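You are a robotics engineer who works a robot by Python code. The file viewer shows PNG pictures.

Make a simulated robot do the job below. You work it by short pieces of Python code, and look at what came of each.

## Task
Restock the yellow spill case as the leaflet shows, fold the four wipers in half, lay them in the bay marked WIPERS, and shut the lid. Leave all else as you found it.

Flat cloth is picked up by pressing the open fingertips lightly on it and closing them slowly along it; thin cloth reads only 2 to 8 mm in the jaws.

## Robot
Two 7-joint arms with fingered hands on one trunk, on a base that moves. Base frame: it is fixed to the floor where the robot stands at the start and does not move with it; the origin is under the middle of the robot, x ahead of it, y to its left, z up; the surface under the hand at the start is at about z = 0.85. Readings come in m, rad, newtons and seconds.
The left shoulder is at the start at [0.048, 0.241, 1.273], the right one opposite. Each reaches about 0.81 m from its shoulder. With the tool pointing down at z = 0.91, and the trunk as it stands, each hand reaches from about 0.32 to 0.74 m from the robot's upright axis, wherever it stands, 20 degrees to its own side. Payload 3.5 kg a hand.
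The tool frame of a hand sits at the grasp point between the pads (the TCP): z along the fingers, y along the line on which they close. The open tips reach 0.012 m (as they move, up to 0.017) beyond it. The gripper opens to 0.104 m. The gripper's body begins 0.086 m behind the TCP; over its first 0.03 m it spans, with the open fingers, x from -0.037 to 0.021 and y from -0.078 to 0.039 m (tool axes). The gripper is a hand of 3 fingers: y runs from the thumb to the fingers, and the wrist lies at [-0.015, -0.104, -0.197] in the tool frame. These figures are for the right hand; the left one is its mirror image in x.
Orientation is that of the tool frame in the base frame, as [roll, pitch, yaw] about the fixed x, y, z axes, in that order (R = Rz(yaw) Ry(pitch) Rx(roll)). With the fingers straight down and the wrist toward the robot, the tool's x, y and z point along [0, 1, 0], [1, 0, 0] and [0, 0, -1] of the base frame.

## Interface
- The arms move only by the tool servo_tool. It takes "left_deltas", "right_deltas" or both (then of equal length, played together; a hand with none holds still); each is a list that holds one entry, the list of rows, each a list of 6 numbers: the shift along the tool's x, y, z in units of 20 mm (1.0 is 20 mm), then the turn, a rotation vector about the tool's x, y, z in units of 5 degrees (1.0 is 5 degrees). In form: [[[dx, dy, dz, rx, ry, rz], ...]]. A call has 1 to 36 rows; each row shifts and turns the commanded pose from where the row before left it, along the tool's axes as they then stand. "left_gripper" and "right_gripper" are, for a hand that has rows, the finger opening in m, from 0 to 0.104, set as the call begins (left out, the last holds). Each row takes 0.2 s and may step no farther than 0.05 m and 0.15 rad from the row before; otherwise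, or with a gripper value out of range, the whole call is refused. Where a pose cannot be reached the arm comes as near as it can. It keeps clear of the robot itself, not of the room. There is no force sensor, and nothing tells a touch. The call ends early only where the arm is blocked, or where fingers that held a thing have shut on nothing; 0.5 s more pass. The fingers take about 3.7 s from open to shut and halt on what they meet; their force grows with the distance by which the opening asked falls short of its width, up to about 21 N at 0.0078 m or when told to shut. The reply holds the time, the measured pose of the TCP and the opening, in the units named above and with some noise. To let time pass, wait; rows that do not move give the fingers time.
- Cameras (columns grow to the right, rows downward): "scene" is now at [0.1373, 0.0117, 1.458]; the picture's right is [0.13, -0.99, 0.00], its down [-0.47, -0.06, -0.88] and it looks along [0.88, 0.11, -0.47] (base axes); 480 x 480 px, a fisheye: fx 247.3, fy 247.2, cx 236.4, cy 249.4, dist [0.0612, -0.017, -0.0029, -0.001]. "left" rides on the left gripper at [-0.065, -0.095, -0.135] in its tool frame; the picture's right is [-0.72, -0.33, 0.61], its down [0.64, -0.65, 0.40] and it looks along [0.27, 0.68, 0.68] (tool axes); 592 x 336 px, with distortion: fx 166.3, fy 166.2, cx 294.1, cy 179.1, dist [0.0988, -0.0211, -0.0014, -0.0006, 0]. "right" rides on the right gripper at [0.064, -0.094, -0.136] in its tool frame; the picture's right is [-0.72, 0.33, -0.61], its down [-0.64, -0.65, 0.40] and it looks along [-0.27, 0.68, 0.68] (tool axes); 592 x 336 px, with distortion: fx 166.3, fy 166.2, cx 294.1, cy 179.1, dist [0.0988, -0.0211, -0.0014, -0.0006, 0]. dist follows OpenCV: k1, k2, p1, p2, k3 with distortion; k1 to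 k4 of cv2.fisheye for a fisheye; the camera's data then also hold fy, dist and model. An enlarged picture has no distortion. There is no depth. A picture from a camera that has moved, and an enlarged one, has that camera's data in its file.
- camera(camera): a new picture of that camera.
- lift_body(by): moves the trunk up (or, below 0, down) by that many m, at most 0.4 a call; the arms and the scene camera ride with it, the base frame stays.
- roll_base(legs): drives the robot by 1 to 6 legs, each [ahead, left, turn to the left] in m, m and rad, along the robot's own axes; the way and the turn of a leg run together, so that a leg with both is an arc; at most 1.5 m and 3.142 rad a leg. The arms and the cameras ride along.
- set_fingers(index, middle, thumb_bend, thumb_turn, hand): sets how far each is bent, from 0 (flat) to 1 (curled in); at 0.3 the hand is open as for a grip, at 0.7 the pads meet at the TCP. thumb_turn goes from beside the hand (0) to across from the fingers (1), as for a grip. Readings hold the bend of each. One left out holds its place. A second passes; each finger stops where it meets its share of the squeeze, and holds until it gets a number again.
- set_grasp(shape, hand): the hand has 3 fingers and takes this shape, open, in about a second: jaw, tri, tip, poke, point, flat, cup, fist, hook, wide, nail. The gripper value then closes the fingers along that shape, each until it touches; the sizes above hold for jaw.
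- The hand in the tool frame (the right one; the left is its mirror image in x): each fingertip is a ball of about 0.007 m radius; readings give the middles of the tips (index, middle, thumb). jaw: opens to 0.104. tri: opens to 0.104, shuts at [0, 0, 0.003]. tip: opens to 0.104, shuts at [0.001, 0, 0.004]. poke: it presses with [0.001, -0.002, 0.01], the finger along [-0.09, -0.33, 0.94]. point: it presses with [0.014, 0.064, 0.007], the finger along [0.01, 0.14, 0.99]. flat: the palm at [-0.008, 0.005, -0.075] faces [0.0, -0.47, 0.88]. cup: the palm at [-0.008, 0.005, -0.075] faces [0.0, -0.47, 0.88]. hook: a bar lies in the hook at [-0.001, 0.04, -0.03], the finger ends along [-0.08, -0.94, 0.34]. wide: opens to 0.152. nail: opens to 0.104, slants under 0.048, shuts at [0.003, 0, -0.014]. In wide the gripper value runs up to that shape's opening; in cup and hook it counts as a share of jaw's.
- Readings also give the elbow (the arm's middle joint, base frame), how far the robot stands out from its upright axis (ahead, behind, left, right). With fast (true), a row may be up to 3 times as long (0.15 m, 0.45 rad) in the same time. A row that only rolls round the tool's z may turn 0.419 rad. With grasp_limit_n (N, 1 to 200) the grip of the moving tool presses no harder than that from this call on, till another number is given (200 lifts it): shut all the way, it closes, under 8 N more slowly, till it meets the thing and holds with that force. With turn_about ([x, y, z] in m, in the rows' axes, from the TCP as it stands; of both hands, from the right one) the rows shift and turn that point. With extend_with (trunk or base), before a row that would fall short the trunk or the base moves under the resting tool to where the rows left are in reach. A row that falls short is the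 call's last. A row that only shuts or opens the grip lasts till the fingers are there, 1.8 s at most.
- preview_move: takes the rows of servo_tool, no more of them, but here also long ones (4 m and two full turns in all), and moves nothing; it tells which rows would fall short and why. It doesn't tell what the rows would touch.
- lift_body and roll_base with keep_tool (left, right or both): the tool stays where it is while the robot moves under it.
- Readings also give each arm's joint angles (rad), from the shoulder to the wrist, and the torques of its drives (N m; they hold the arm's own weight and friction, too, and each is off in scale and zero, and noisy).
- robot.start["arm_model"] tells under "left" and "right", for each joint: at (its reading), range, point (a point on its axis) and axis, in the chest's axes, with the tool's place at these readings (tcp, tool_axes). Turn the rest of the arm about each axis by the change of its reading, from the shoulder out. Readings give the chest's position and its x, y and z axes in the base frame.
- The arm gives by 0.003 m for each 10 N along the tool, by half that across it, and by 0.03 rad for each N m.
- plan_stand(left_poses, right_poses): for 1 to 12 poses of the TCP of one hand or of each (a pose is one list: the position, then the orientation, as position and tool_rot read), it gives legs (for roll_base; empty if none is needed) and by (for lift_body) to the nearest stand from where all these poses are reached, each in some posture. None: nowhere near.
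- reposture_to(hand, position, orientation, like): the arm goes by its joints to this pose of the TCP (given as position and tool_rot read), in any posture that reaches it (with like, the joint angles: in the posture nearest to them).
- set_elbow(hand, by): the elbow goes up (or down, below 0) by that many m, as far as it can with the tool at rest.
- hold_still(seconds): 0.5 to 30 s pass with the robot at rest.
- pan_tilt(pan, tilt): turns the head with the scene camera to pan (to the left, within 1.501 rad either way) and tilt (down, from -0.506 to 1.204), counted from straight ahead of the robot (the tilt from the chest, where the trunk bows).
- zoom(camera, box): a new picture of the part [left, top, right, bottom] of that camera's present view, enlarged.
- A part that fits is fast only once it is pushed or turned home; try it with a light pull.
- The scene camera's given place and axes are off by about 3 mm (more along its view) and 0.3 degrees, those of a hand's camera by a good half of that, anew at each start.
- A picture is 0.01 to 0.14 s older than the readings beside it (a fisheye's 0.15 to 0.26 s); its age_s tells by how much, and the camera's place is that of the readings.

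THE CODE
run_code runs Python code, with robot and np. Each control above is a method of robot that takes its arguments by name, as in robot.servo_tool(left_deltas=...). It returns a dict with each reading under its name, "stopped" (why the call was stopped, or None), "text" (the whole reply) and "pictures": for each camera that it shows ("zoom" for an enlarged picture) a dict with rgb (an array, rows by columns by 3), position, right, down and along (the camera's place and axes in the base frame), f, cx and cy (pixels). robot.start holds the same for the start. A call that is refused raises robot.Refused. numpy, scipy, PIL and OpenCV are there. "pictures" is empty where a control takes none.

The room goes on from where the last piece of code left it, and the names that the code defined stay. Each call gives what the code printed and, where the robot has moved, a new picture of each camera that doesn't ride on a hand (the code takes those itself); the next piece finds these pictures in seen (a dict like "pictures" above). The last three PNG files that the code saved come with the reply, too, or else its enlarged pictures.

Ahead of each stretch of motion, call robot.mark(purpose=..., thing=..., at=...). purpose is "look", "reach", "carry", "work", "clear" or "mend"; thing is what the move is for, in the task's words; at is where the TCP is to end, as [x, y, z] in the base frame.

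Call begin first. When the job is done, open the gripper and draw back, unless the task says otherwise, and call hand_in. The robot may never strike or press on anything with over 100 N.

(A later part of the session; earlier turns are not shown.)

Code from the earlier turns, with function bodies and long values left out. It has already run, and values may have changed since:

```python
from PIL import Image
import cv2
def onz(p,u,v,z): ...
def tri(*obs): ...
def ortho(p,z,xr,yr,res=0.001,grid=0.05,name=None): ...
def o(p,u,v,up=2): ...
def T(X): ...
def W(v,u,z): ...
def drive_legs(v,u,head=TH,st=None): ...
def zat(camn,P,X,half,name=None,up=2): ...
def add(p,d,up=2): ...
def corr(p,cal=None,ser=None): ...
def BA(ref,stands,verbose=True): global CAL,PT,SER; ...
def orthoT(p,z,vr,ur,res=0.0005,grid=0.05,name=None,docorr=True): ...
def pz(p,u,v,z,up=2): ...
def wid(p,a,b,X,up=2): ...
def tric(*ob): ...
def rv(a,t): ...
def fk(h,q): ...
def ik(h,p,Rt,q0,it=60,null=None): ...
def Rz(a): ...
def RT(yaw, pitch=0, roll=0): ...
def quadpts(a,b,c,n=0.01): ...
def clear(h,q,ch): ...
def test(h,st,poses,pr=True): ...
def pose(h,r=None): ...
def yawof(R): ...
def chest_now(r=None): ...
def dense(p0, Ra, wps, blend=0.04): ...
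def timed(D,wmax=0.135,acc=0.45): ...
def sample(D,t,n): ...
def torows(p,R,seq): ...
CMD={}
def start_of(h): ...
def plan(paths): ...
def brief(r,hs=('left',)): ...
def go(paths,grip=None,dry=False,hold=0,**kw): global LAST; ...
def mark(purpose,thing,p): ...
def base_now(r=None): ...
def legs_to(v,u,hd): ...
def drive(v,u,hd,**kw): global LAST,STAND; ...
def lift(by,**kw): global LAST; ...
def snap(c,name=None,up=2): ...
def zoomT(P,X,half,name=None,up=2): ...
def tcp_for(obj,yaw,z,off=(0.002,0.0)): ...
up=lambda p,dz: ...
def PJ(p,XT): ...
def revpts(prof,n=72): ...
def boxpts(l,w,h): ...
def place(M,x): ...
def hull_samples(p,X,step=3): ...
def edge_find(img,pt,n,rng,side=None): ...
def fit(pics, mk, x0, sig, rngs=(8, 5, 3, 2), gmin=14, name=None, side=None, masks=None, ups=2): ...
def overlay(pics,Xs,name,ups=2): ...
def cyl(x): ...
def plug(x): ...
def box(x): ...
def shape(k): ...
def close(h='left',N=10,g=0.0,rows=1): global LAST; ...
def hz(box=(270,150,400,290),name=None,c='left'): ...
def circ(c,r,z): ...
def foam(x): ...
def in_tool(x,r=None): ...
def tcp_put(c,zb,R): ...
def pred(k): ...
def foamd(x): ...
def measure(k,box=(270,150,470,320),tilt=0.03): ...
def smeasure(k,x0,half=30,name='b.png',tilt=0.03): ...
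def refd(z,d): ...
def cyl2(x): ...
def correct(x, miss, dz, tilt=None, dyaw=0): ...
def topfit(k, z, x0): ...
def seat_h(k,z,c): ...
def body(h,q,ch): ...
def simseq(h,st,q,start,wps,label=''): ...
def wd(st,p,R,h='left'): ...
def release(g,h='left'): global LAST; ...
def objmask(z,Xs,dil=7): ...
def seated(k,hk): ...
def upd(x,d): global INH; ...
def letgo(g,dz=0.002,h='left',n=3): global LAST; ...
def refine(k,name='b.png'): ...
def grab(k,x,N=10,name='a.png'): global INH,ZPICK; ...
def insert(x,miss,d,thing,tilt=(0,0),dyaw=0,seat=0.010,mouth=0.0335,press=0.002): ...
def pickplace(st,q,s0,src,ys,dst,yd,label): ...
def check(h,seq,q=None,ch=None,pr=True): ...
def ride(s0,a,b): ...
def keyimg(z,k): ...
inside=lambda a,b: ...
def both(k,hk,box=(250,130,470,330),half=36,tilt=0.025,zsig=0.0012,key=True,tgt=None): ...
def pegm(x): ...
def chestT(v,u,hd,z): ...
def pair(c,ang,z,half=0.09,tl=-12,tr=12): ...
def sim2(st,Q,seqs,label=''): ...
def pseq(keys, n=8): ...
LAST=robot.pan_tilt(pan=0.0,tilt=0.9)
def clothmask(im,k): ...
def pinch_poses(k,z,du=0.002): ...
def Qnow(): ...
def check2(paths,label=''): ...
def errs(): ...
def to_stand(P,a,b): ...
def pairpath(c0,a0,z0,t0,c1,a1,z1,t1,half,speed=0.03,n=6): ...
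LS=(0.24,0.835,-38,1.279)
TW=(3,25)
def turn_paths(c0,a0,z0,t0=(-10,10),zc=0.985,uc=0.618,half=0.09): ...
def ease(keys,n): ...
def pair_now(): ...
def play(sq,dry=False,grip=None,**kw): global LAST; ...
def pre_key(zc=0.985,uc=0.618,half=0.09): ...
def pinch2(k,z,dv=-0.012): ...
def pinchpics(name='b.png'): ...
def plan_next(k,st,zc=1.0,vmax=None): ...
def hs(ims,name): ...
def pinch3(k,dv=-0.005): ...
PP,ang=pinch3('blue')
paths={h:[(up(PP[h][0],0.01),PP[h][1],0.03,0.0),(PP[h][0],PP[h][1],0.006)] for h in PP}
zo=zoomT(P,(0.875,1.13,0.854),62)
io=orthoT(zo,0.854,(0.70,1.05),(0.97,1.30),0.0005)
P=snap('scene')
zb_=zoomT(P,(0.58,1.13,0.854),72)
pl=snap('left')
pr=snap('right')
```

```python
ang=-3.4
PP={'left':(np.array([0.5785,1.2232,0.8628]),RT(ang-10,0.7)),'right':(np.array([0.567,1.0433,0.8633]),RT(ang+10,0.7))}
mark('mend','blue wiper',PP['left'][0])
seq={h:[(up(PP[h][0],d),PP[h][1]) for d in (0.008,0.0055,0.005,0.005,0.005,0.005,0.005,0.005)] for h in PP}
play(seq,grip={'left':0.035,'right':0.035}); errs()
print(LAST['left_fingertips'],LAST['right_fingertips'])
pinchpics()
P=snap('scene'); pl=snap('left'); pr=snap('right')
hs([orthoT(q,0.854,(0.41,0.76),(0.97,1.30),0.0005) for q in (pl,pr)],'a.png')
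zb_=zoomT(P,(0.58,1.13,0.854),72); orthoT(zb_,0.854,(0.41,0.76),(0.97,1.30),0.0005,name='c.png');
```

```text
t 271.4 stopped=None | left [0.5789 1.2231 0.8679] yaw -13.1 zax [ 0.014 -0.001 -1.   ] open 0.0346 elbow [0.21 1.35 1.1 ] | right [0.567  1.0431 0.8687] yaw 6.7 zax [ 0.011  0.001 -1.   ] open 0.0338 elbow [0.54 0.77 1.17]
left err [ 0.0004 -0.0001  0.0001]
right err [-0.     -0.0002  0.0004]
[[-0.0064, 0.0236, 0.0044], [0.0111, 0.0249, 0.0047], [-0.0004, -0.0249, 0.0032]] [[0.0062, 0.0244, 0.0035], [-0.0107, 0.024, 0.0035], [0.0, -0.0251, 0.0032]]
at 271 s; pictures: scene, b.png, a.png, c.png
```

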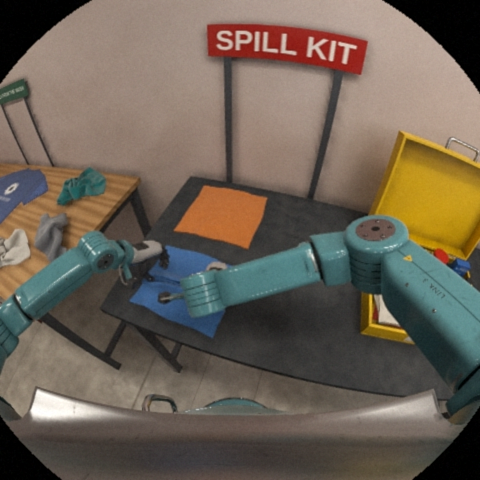

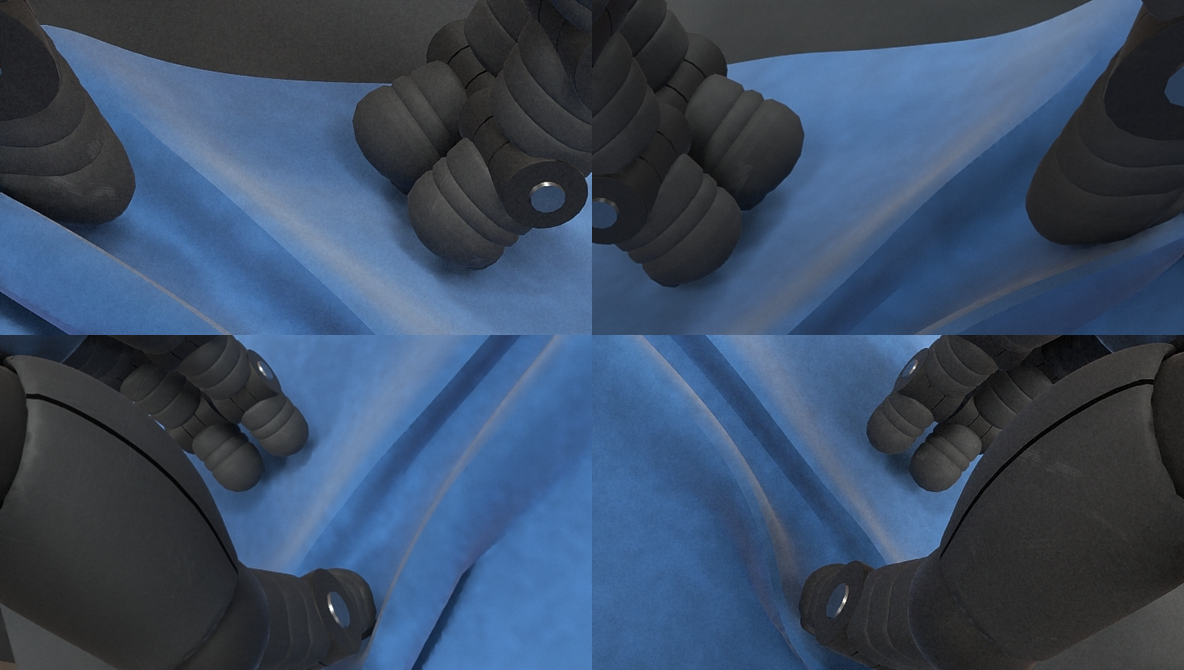

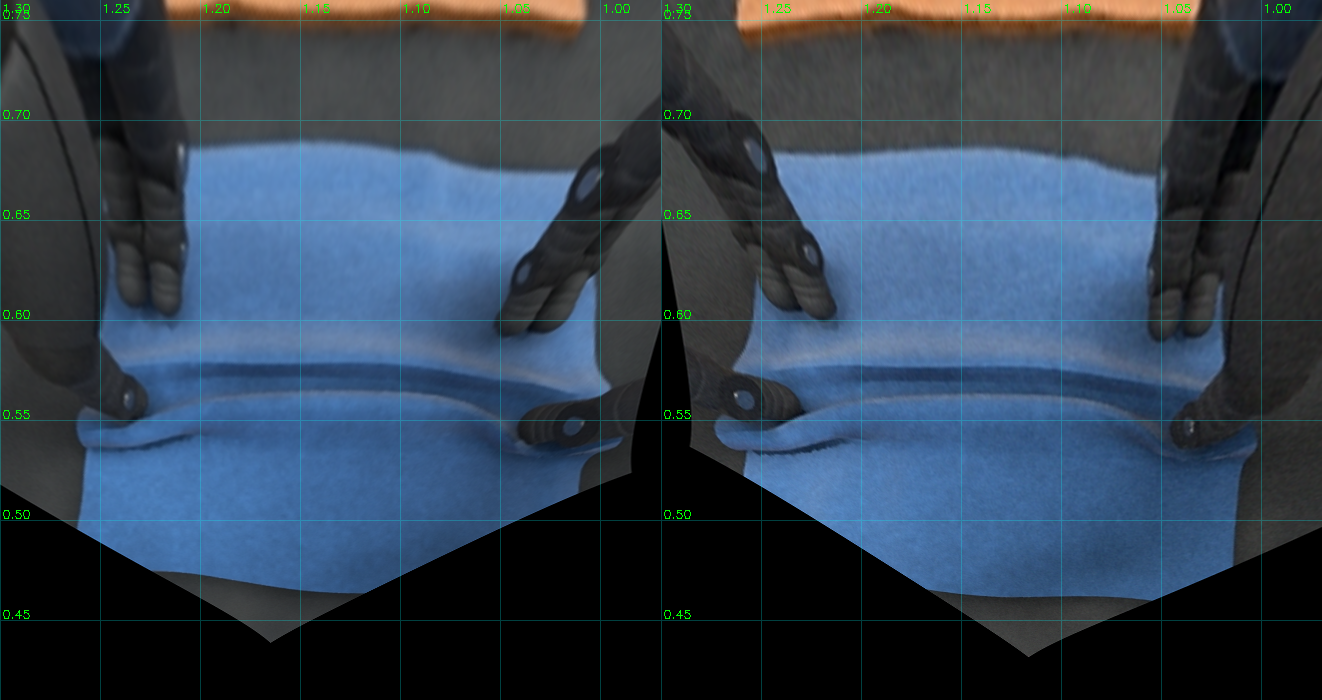

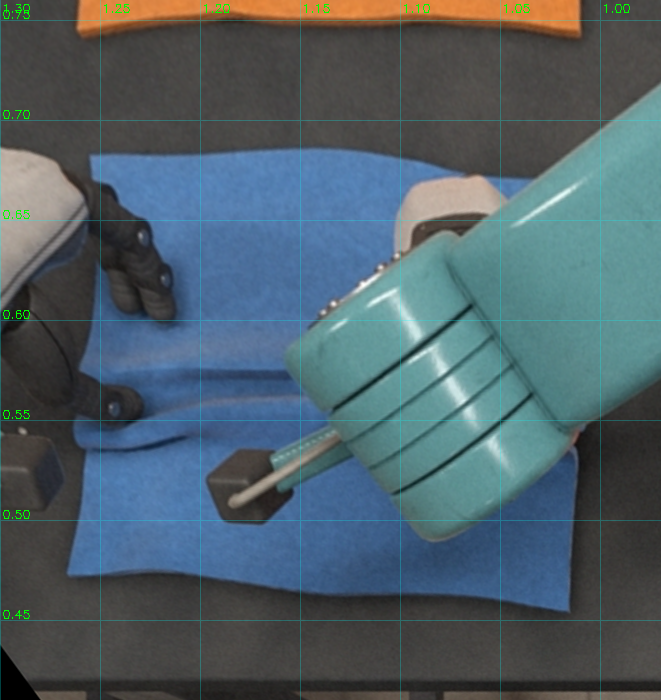

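```python
d=Rz(np.radians(ang))@np.array([0.036,0,0])
mark('mend','blue wiper',PP['left'][0]+d)
go({h:[(up(PP[h][0],0.0008),PP[h][1],0.004,0.0),(up(PP[h][0],0.0008)+d,PP[h][1],0.008)] for h in PP}); errs()
print(LAST['left_fingertips'],LAST['right_fingertips'])
pinchpics()
P=snap('scene'); pl=snap('left'); pr=snap('right')
hs([orthoT(q,0.854,(0.41,0.76),(0.97,1.30),0.0005) for q in (pl,pr)],'a.png')
zb_=zoomT(P,(0.58,1.13,0.854),72); orthoT(zb_,0.854,(0.41,0.76),(0.97,1.30),0.0005,name='c.png');
```

```text
t 273.1 stopped=None | left [0.6135 1.2207 0.8643] yaw -13.3 zax [ 0.008 -0.002 -1.   ] open 0.0346 elbow [0.25 1.33 1.09] | right [0.6019 1.0411 0.8651] yaw 6.7 zax [ 0.009  0.001 -1.   ] open 0.0346 elbow [0.55 0.76 1.17]
left err [-0.001  -0.0004  0.0007]
right err [-0.001  -0.0001  0.001 ]
[[-0.006, 0.025, 0.0043], [0.0111, 0.0233, 0.0041], [-0.0001, -0.0257, 0.0035]] [[0.0057, 0.024, 0.0034], [-0.0111, 0.0251, 0.0042], [0.0, -0.0251, 0.0032]]
at 273 s; pictures: scene, b.png, a.png, c.png
```

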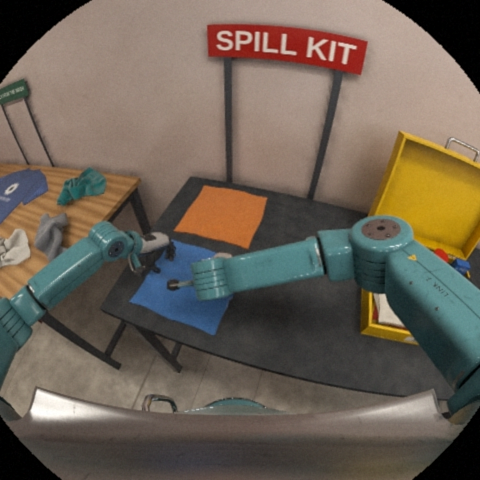

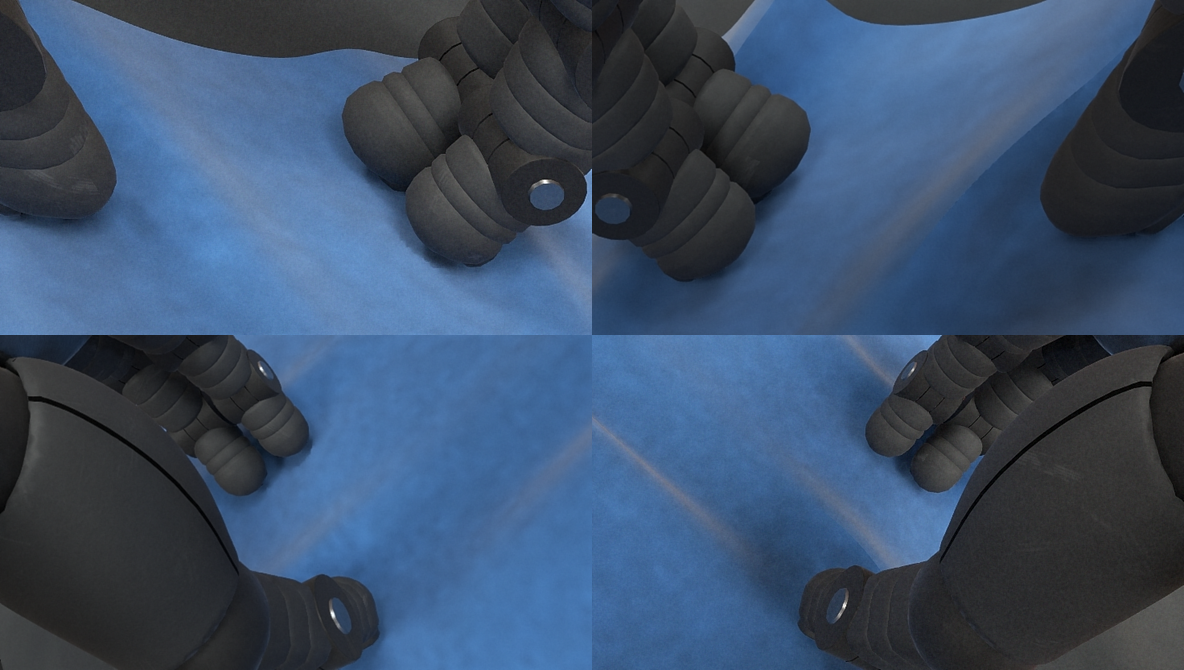

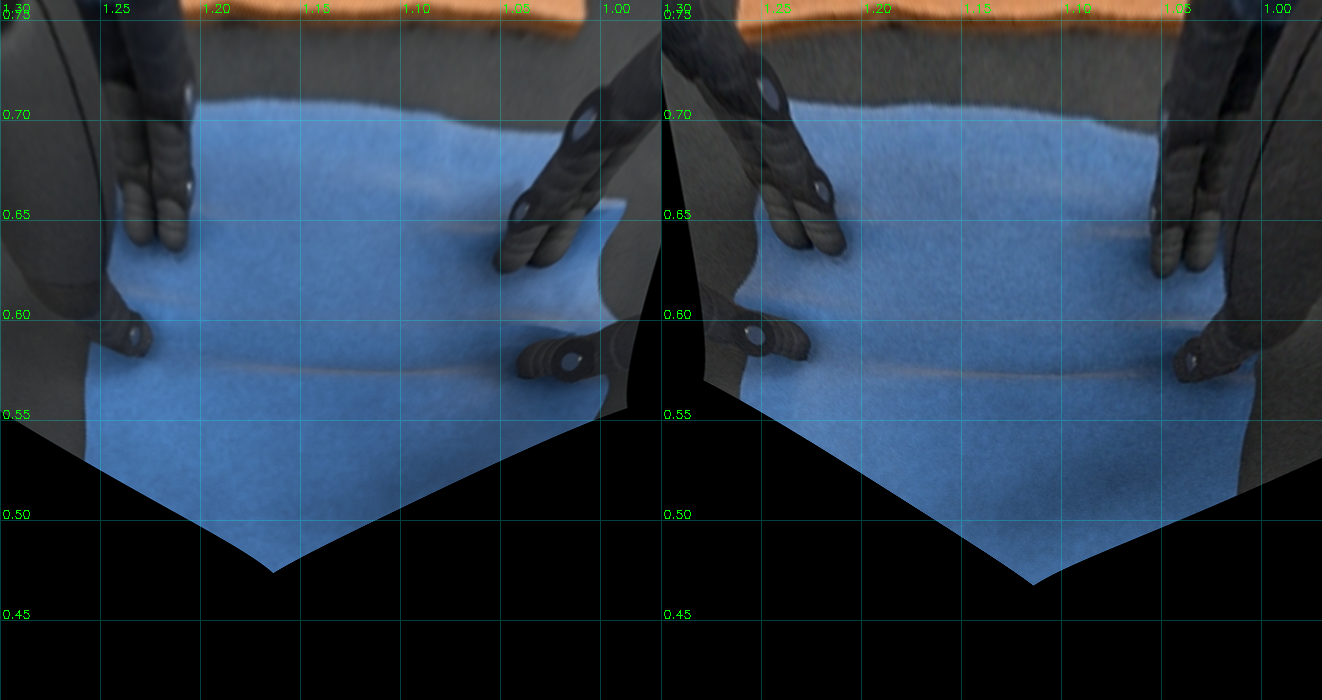

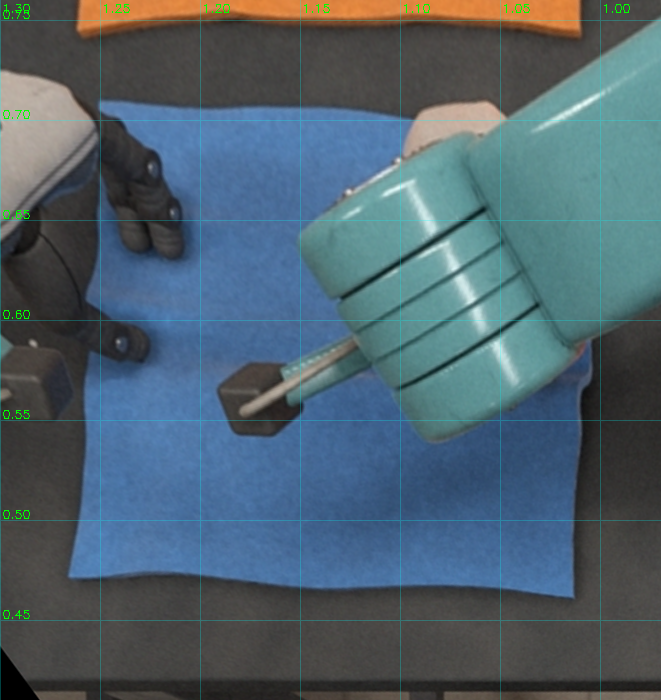

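```python
PP={'left':(np.array([0.5965,1.2205,0.8627]),RT(ang-10,0.7)),'right':(np.array([0.5855,1.0408,0.8632]),RT(ang+10,0.7))}
mark('reach','blue wiper',PP['left'][0])
seq={}
for h in PP:
    p0,R0_=start_of(h); p1,R1=PP[h]
    seq[h]=[(up(p0,0.006),R0_),(up(0.8*p0+0.2*p1,0.014),R1),(up(0.4*p0+0.6*p1,0.016),R1),(up(p1,0.013),R1),(up(p1,0.007),R1),(up(p1,0.003),R1),(p1,R1)]
play(seq,grip={'left':0.044,'right':0.044}); errs()
mark('work','blue wiper',PP['left'][0])
go({h:[(up(PP[h][0],-0.0009),PP[h][1],0.005)] for h in PP},grip={'left':0,'right':0},hold=11,grasp_limit_n=7.5); errs()
print(LAST['left_fingertips'],LAST['right_fingertips'])
pinchpics()
P=snap('scene'); pl=snap('left'); pr=snap('right')
hs([orthoT(q,0.854,(0.41,0.76),(0.97,1.30),0.0005) for q in (pl,pr)],'a.png')
zb_=zoomT(P,(0.58,1.13,0.854),72); orthoT(zb_,0.854,(0.41,0.76),(0.97,1.30),0.0005,name='c.png');
```

```text
t 274.8 stopped=None | left [0.5968 1.2208 0.8645] yaw -13.3 zax [ 0.013 -0.001 -1.   ] open 0.0436 elbow [0.23 1.34 1.09] | right [0.5854 1.0408 0.8647] yaw 6.7 zax [ 0.012  0.003 -1.   ] open 0.0436 elbow [0.55 0.76 1.16]
left err [0.0003 0.0003 0.0018]
right err [-0.0001  0.      0.0015]
t 279.5 stopped=None | left [0.5973 1.2195 0.8642] yaw -13.4 zax [ 0.013 -0.003 -1.   ] open 0.0022 elbow [0.23 1.34 1.09] | right [0.585  1.0417 0.8651] yaw 6.8 zax [ 0.01   0.004 -1.   ] open 0.0000 elbow [0.55 0.76 1.16]
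left err [ 0.0008 -0.001   0.0024]
right err [-0.0005  0.0009  0.0028]
[[-0.0058, -0.0008, 0.0027], [0.0106, 0.0, 0.004], [0.0006, -0.0185, 0.0029]] [[0.0061, 0.0033, 0.0038], [-0.0106, 0.0036, 0.0029], [-0.0007, -0.0146, 0.0039]]
at 280 s; pictures: scene, b.png, a.png, c.png
```

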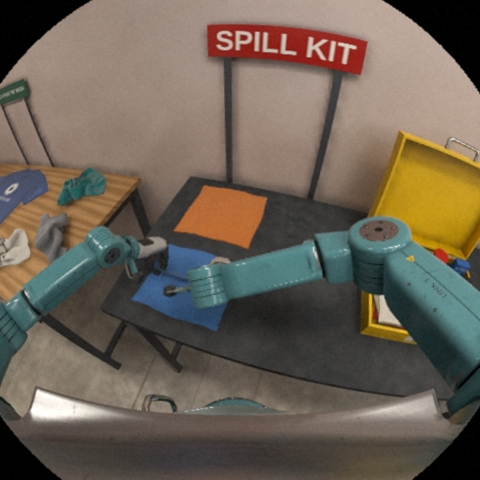

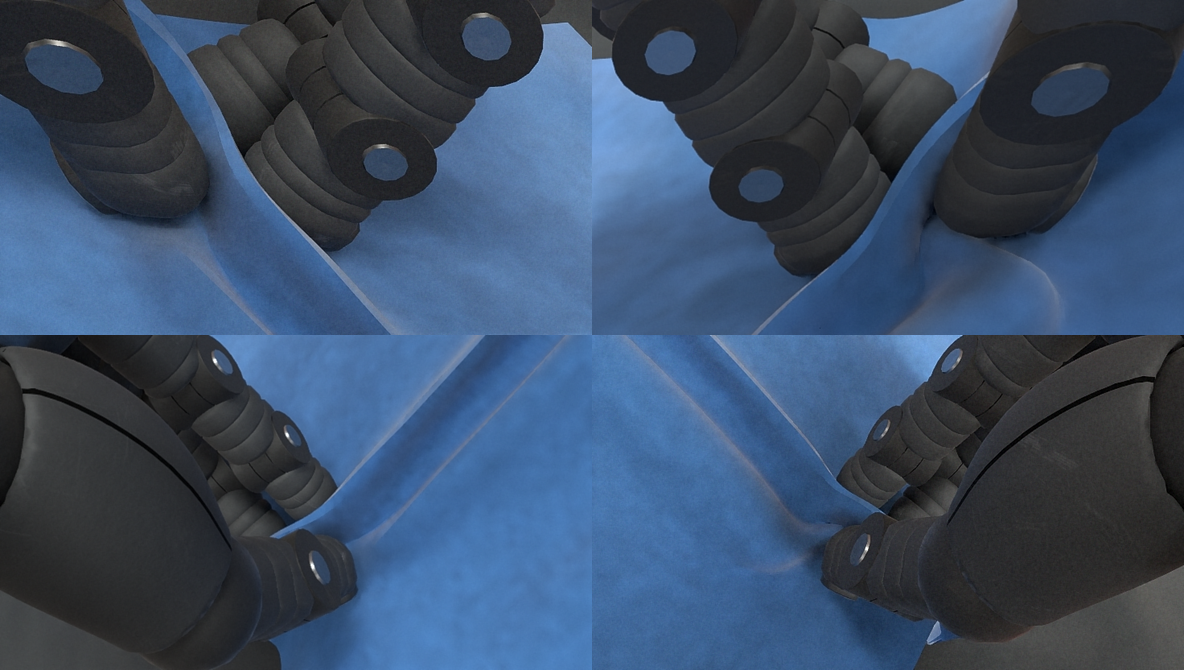

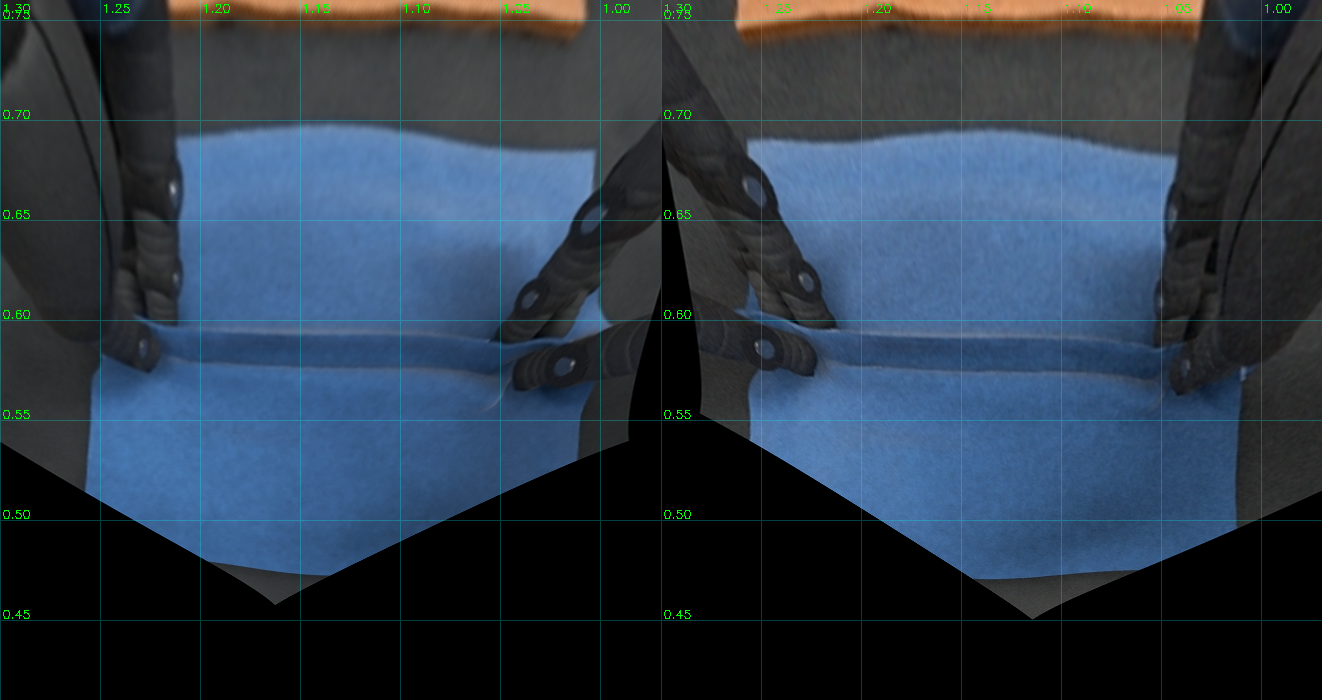

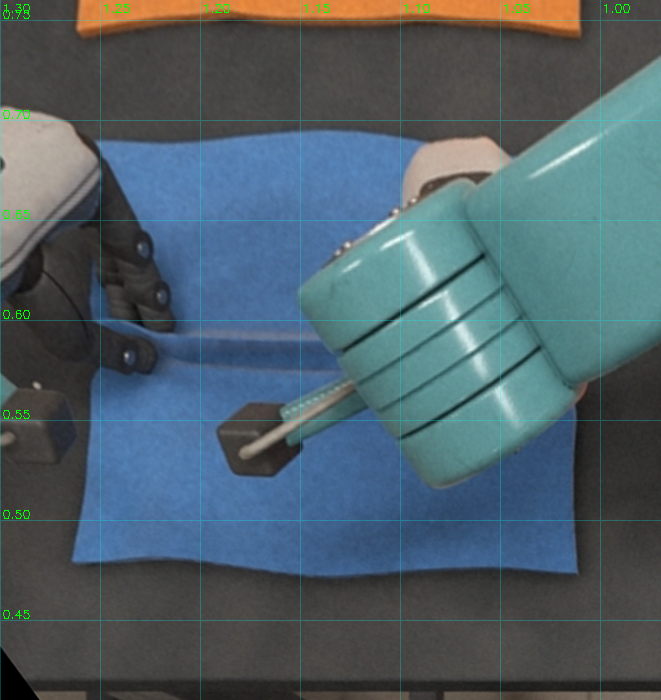

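```python
top={h:np.array([CMD[h][0][0],CMD[h][0][1],0.995]) for h in PP}
mark('work','blue wiper',top['left'])
go({h:[(up(CMD[h][0],0.02),CMD[h][1],0.008,0.005),(top[h],RT(ang+(-10 if h=='left' else 10)),0.02)] for h in PP},grip={'left':0,'right':0},grasp_limit_n=18)
P=snap('scene'); pl=snap('left'); pr=snap('right')
z1=zoomT(P,(0.58,1.13,0.92),60,'a.png')
Image.fromarray(cv2.resize(np.vstack([pl['rgb'],pr['rgb']]),None,fx=1.5,fy=1.5,interpolation=cv2.INTER_CUBIC)).save('b.png')
print(LAST['left_fingertips'],LAST['right_fingertips'])
```

```text
t 282.0 stopped=None | left [0.5959 1.2204 0.9957] yaw -13.2 zax [-0.003  0.001 -1.   ] open 0.0000 elbow [0.25 1.36 1.14] | right [0.5856 1.0406 0.9951] yaw 6.7 zax [ 0.004  0.    -1.   ] open 0.0000 elbow [0.57 0.75 1.23]
[[-0.0056, -0.0012, 0.0032], [0.0116, -0.0027, 0.0033], [0.0006, -0.0166, 0.0024]] [[0.0069, 0.0017, 0.0042], [-0.0102, 0.0041, 0.0033], [0.0001, -0.0142, 0.0031]]
at 282 s; pictures: scene, a.png, b.png
```

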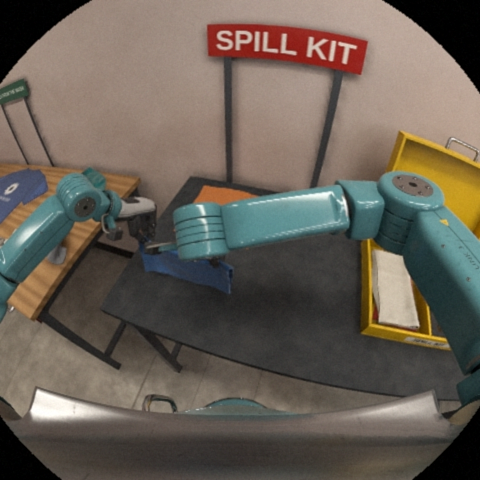

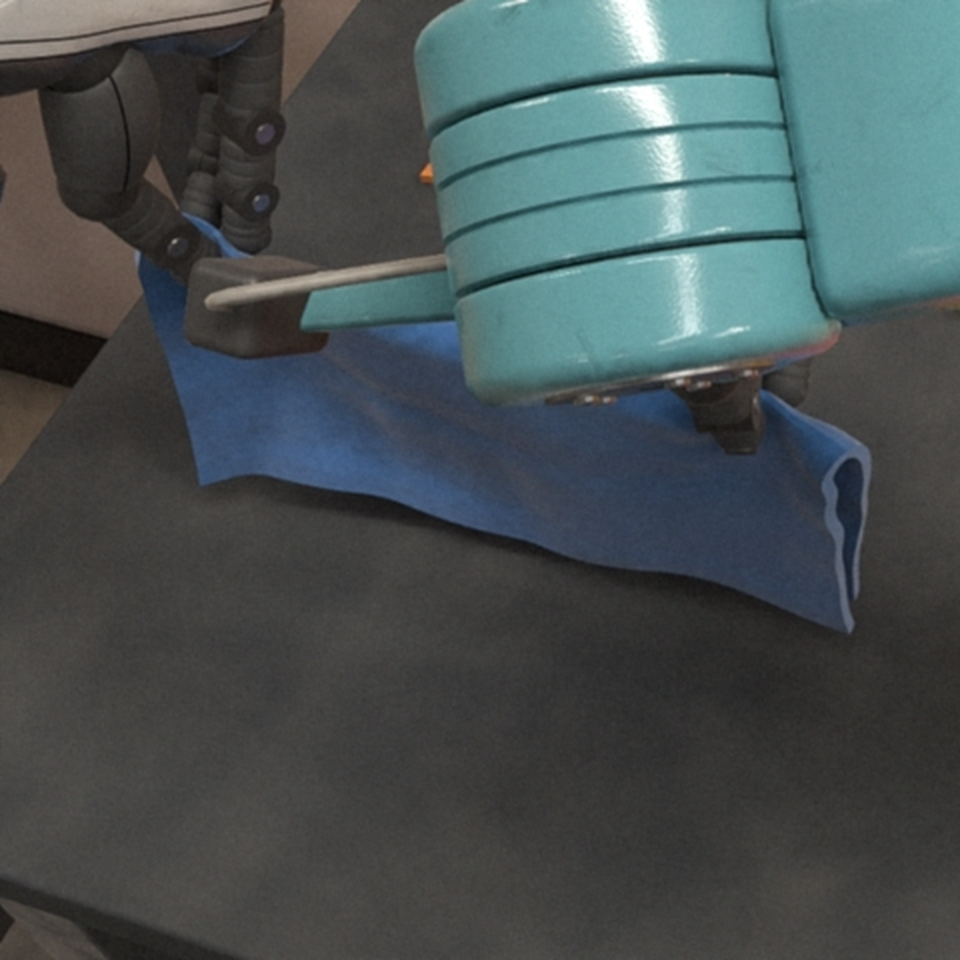

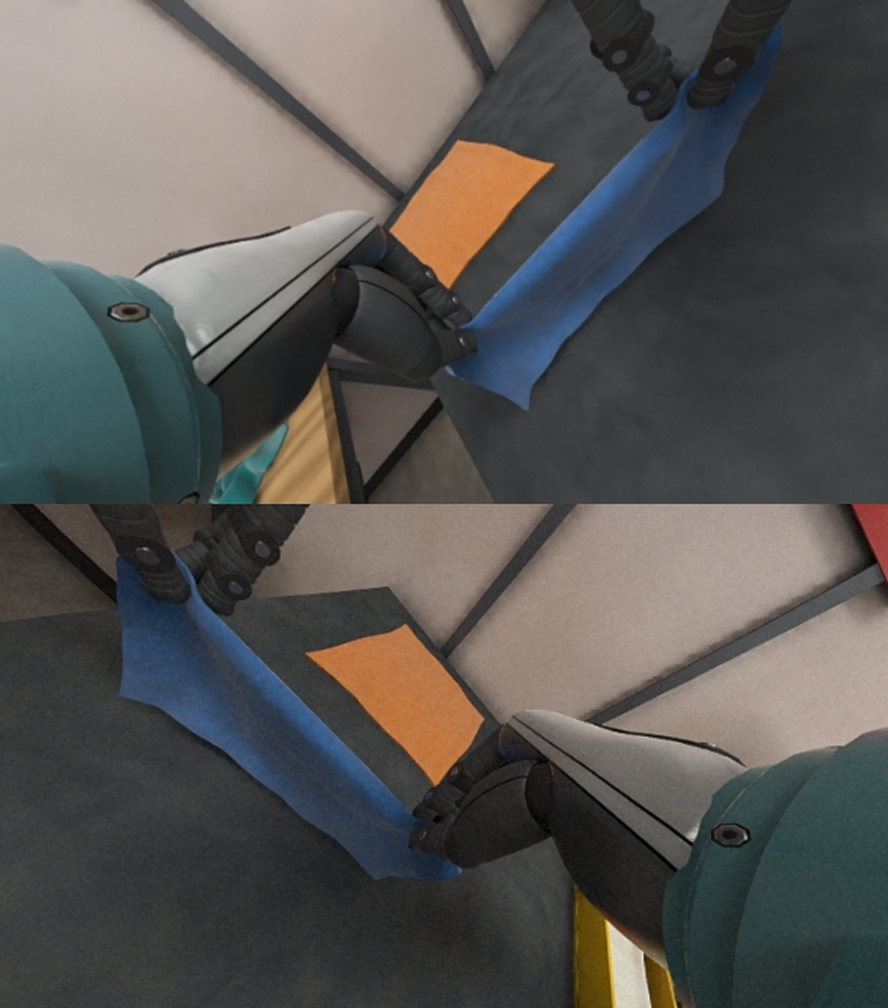

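```python
mark('carry','blue wiper',(0.8125,0.523,0.905))
sq=ease([pair_now(),pre_key(0.987)],10)
play(sq)
drive(*LS[:3])
P=snap('scene'); pl=snap('left'); pr=snap('right')
z1=zoomT(P,(0.73,0.60,0.91),62,'a.png')
Image.fromarray(cv2.resize(np.vstack([pl['rgb'],pr['rgb']]),None,fx=1.5,fy=1.5,interpolation=cv2.INTER_CUBIC)).save('b.png')
print(pair_now())
```

```text
t 284.9 stopped=None | left [0.676  1.2155 0.988 ] yaw -31.9 zax [-0.     0.003 -1.   ] open 0.0000 elbow [0.32 1.32 1.15] | right [0.5731 1.0681 0.9871] yaw -9.8 zax [ 0.001  0.002 -1.   ] open 0.0000 elbow [0.54 0.8  1.22]
base (array([0.2409, 0.8357]), np.float64(-37.18447313113545))
t 287.8 stopped=None | left [0.8159 0.6265 0.9872] yaw -86.1 zax [ 0.002  0.002 -1.   ] open 0.0000 elbow [0.7  0.98 1.15] | right [0.6367 0.6246 0.9874] yaw -64.1 zax [ 0.    -0.001 -1.   ] open 0.0000 elbow [0.4  0.49 1.22]
(np.float64(0.7263441027378748), np.float64(0.6255569893446253), np.float64(-89.3767263449489), np.float64(0.9873000000000001), np.float64(0.08961000223189375), np.float64(3.2639493273643296), np.float64(25.265346155697458))
at 288 s; pictures: scene, a.png, b.png
```

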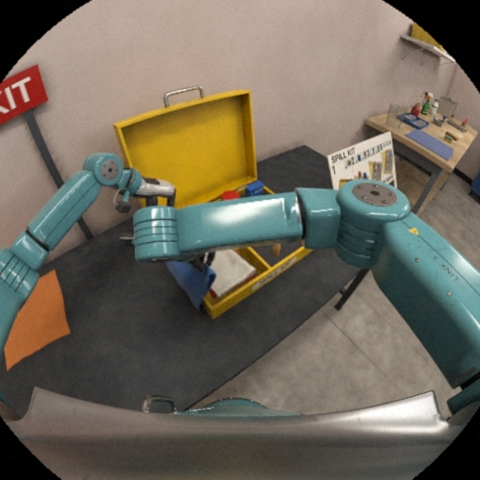

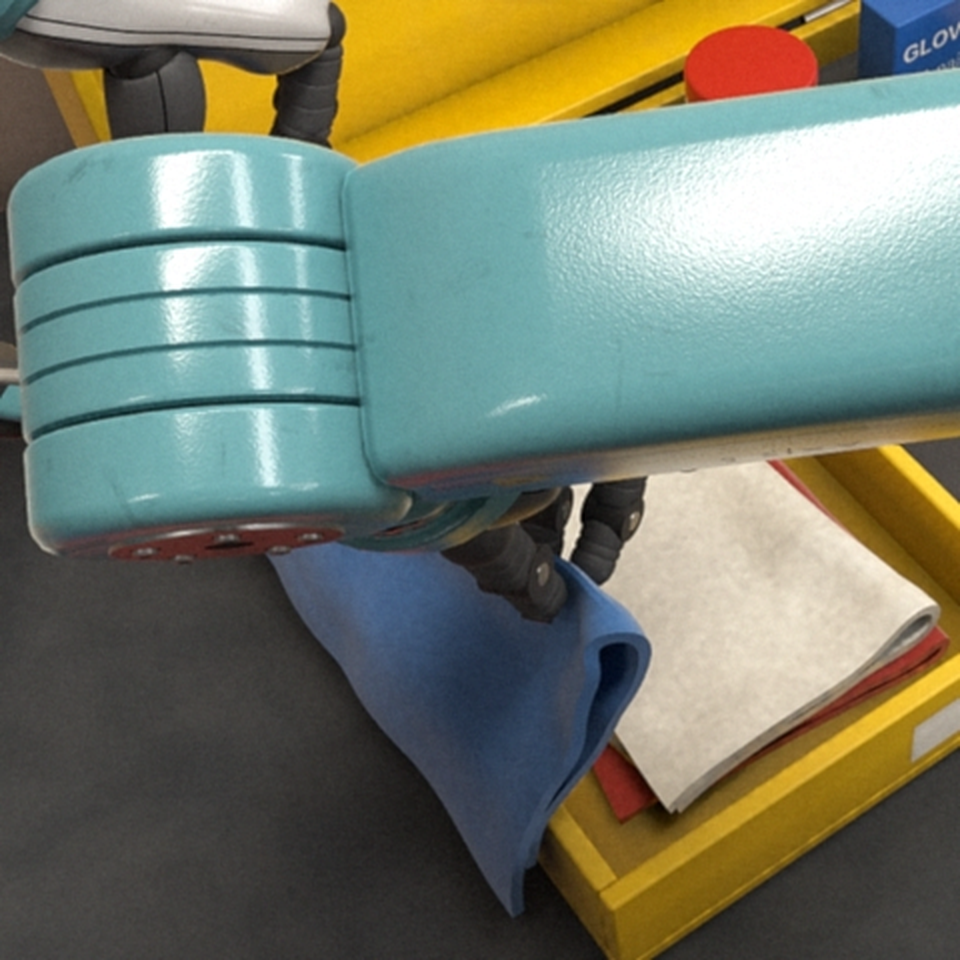

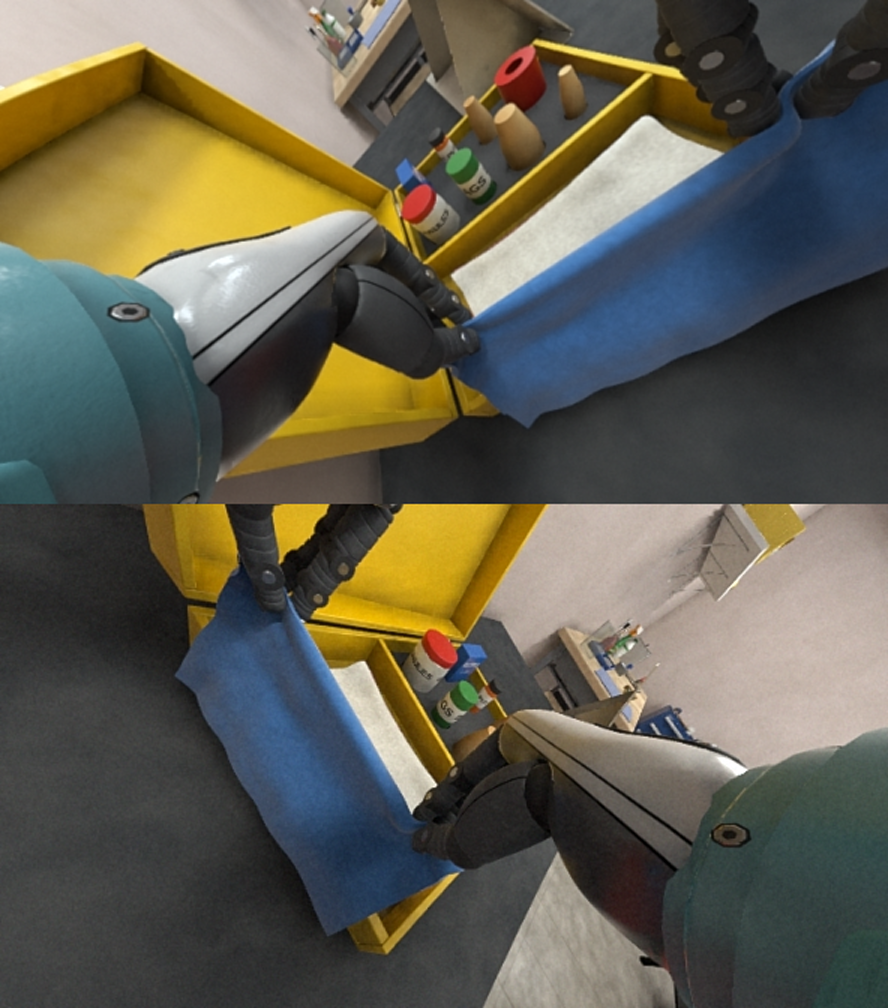

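```python
k0=pair_now()
sq=ease([k0,(0.7245,0.562,-90,0.956,.09,*TW),(0.725,0.521,-90,0.907,.09,*TW)],12)
play(sq); errs()
P=snap('scene'); pl=snap('left'); pr=snap('right')
z1=zoomT(P,(0.70,0.57,0.88),50,'a.png')
Image.fromarray(cv2.resize(np.vstack([pl['rgb'],pr['rgb']]),None,fx=2,fy=2,interpolation=cv2.INTER_CUBIC)).save('b.png')
```

```text
t 295.2 stopped=None | left [0.8148 0.5205 0.9078] yaw -87.2 zax [ 0.004 -0.001 -1.   ] open 0.0000 elbow [0.65 0.84 1.16] | right [0.635  0.5212 0.9071] yaw -65.1 zax [-0.  0. -1.] open 0.0000 elbow [0.37 0.44 1.19]
left err [-0.0002 -0.0005  0.0008]
right err [0.     0.0002 0.0001]
at 295 s; pictures: scene, a.png, b.png
```

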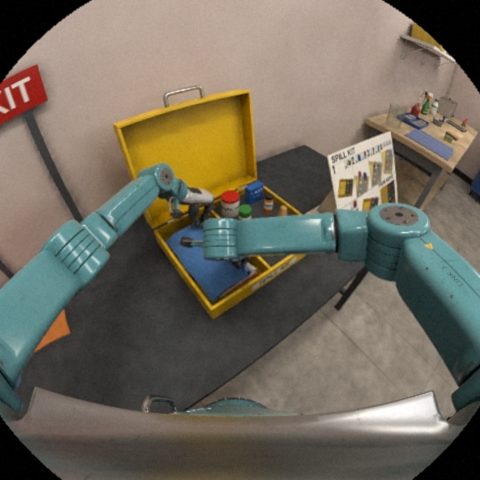

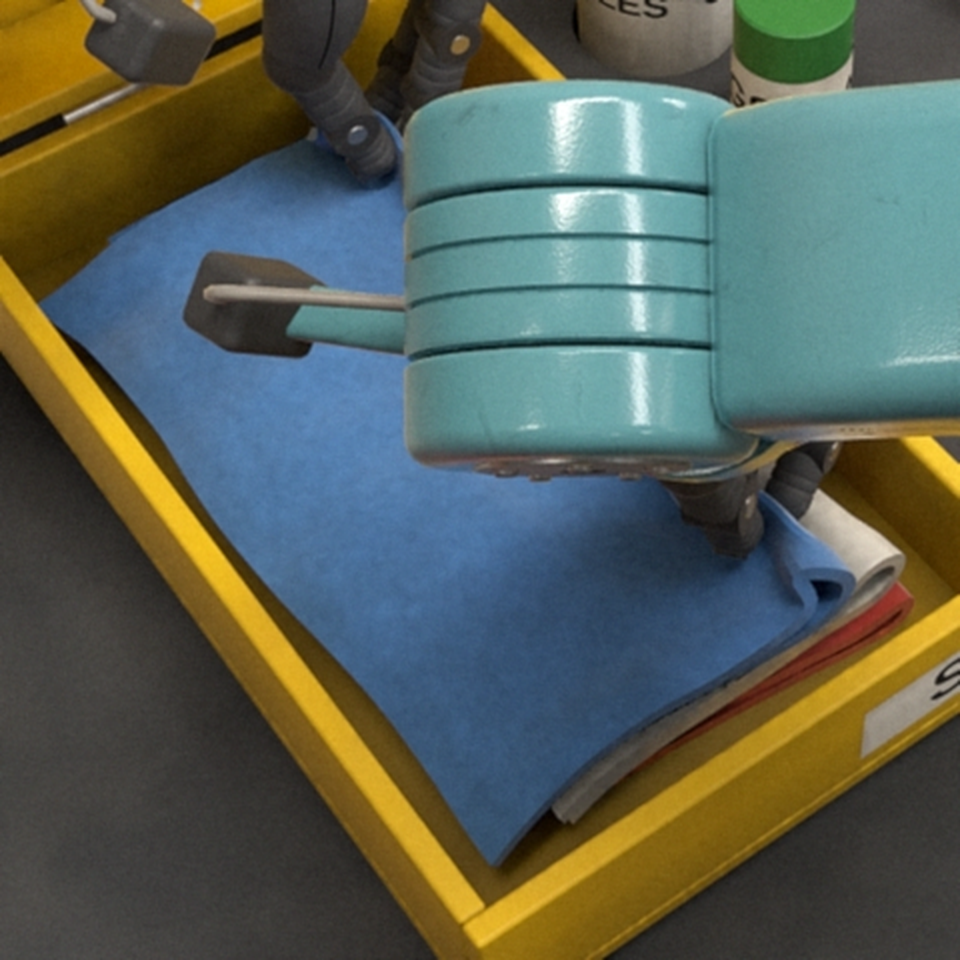

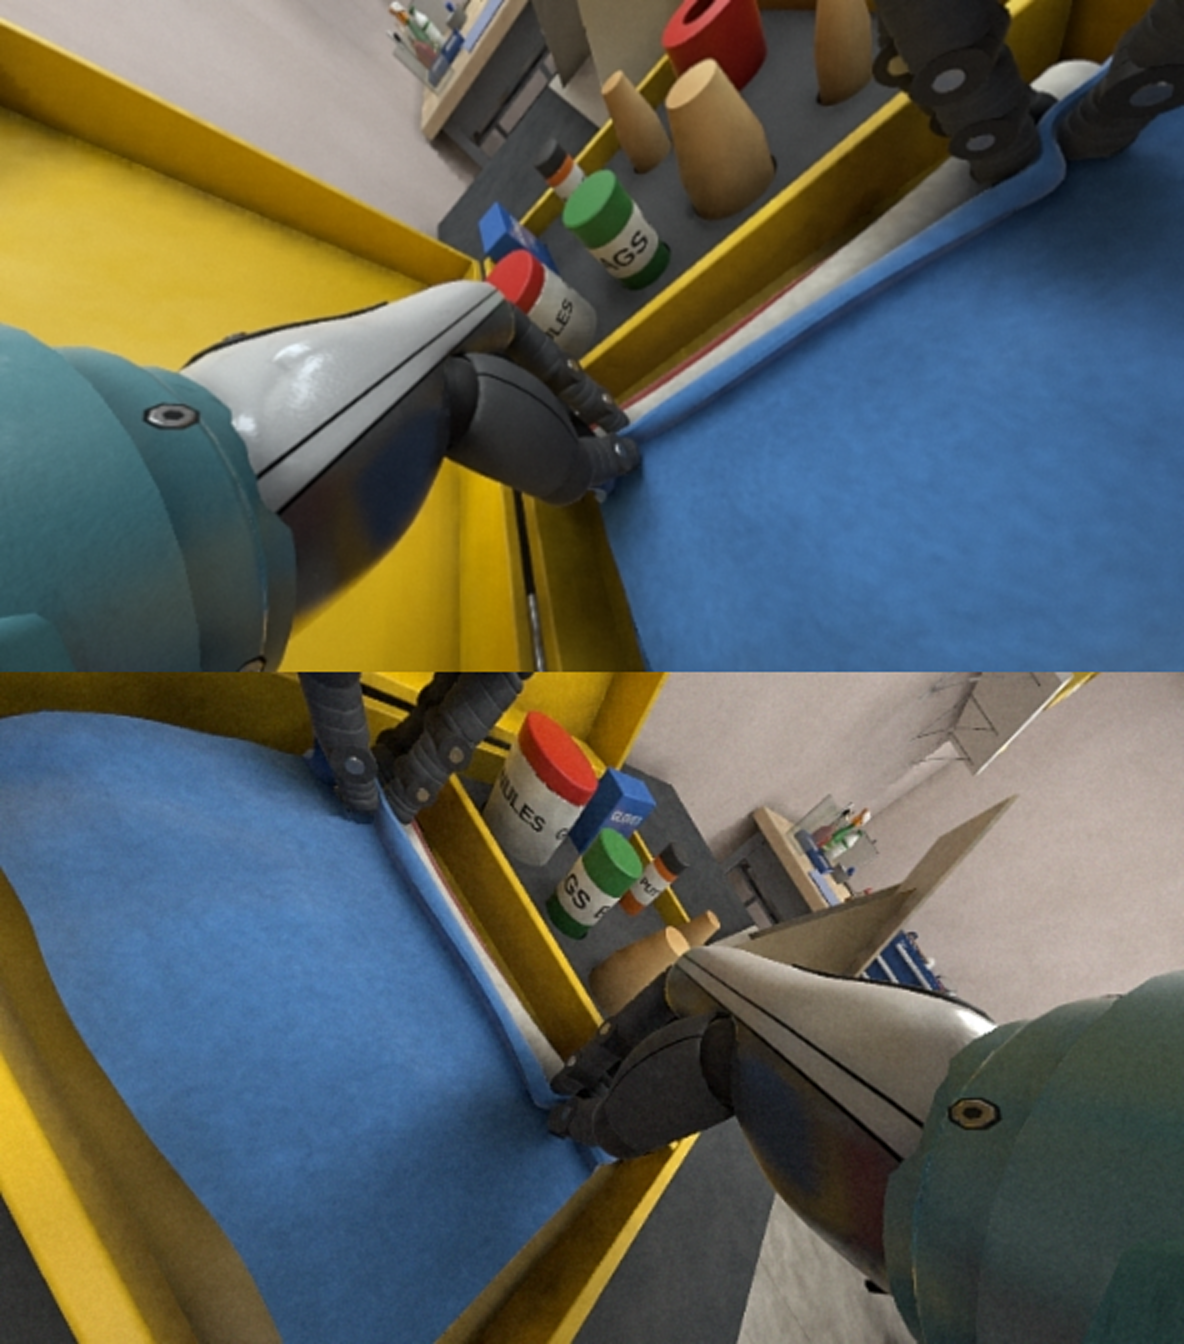

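```python
za=zoomT(P,(0.60,0.62,0.875),16,'a.png'); zb=zoomT(P,(0.85,0.625,0.875),16,'b.png')
for nm,px,z in [('near top',(497,862),0.868),('near bot?',(553,807),0.876),('far top',(40,302),0.872),('far bot?',(108,238),0.878)]: print(nm,pz(z1,*px,z))
```

```text
near top [0.5986 0.6363 0.868 ]
near bot? [0.5993 0.617  0.876 ]
far top [0.8497 0.6451 0.872 ]
far bot? [0.8559 0.6162 0.878 ]
at 295 s; pictures: a.png, b.png
```

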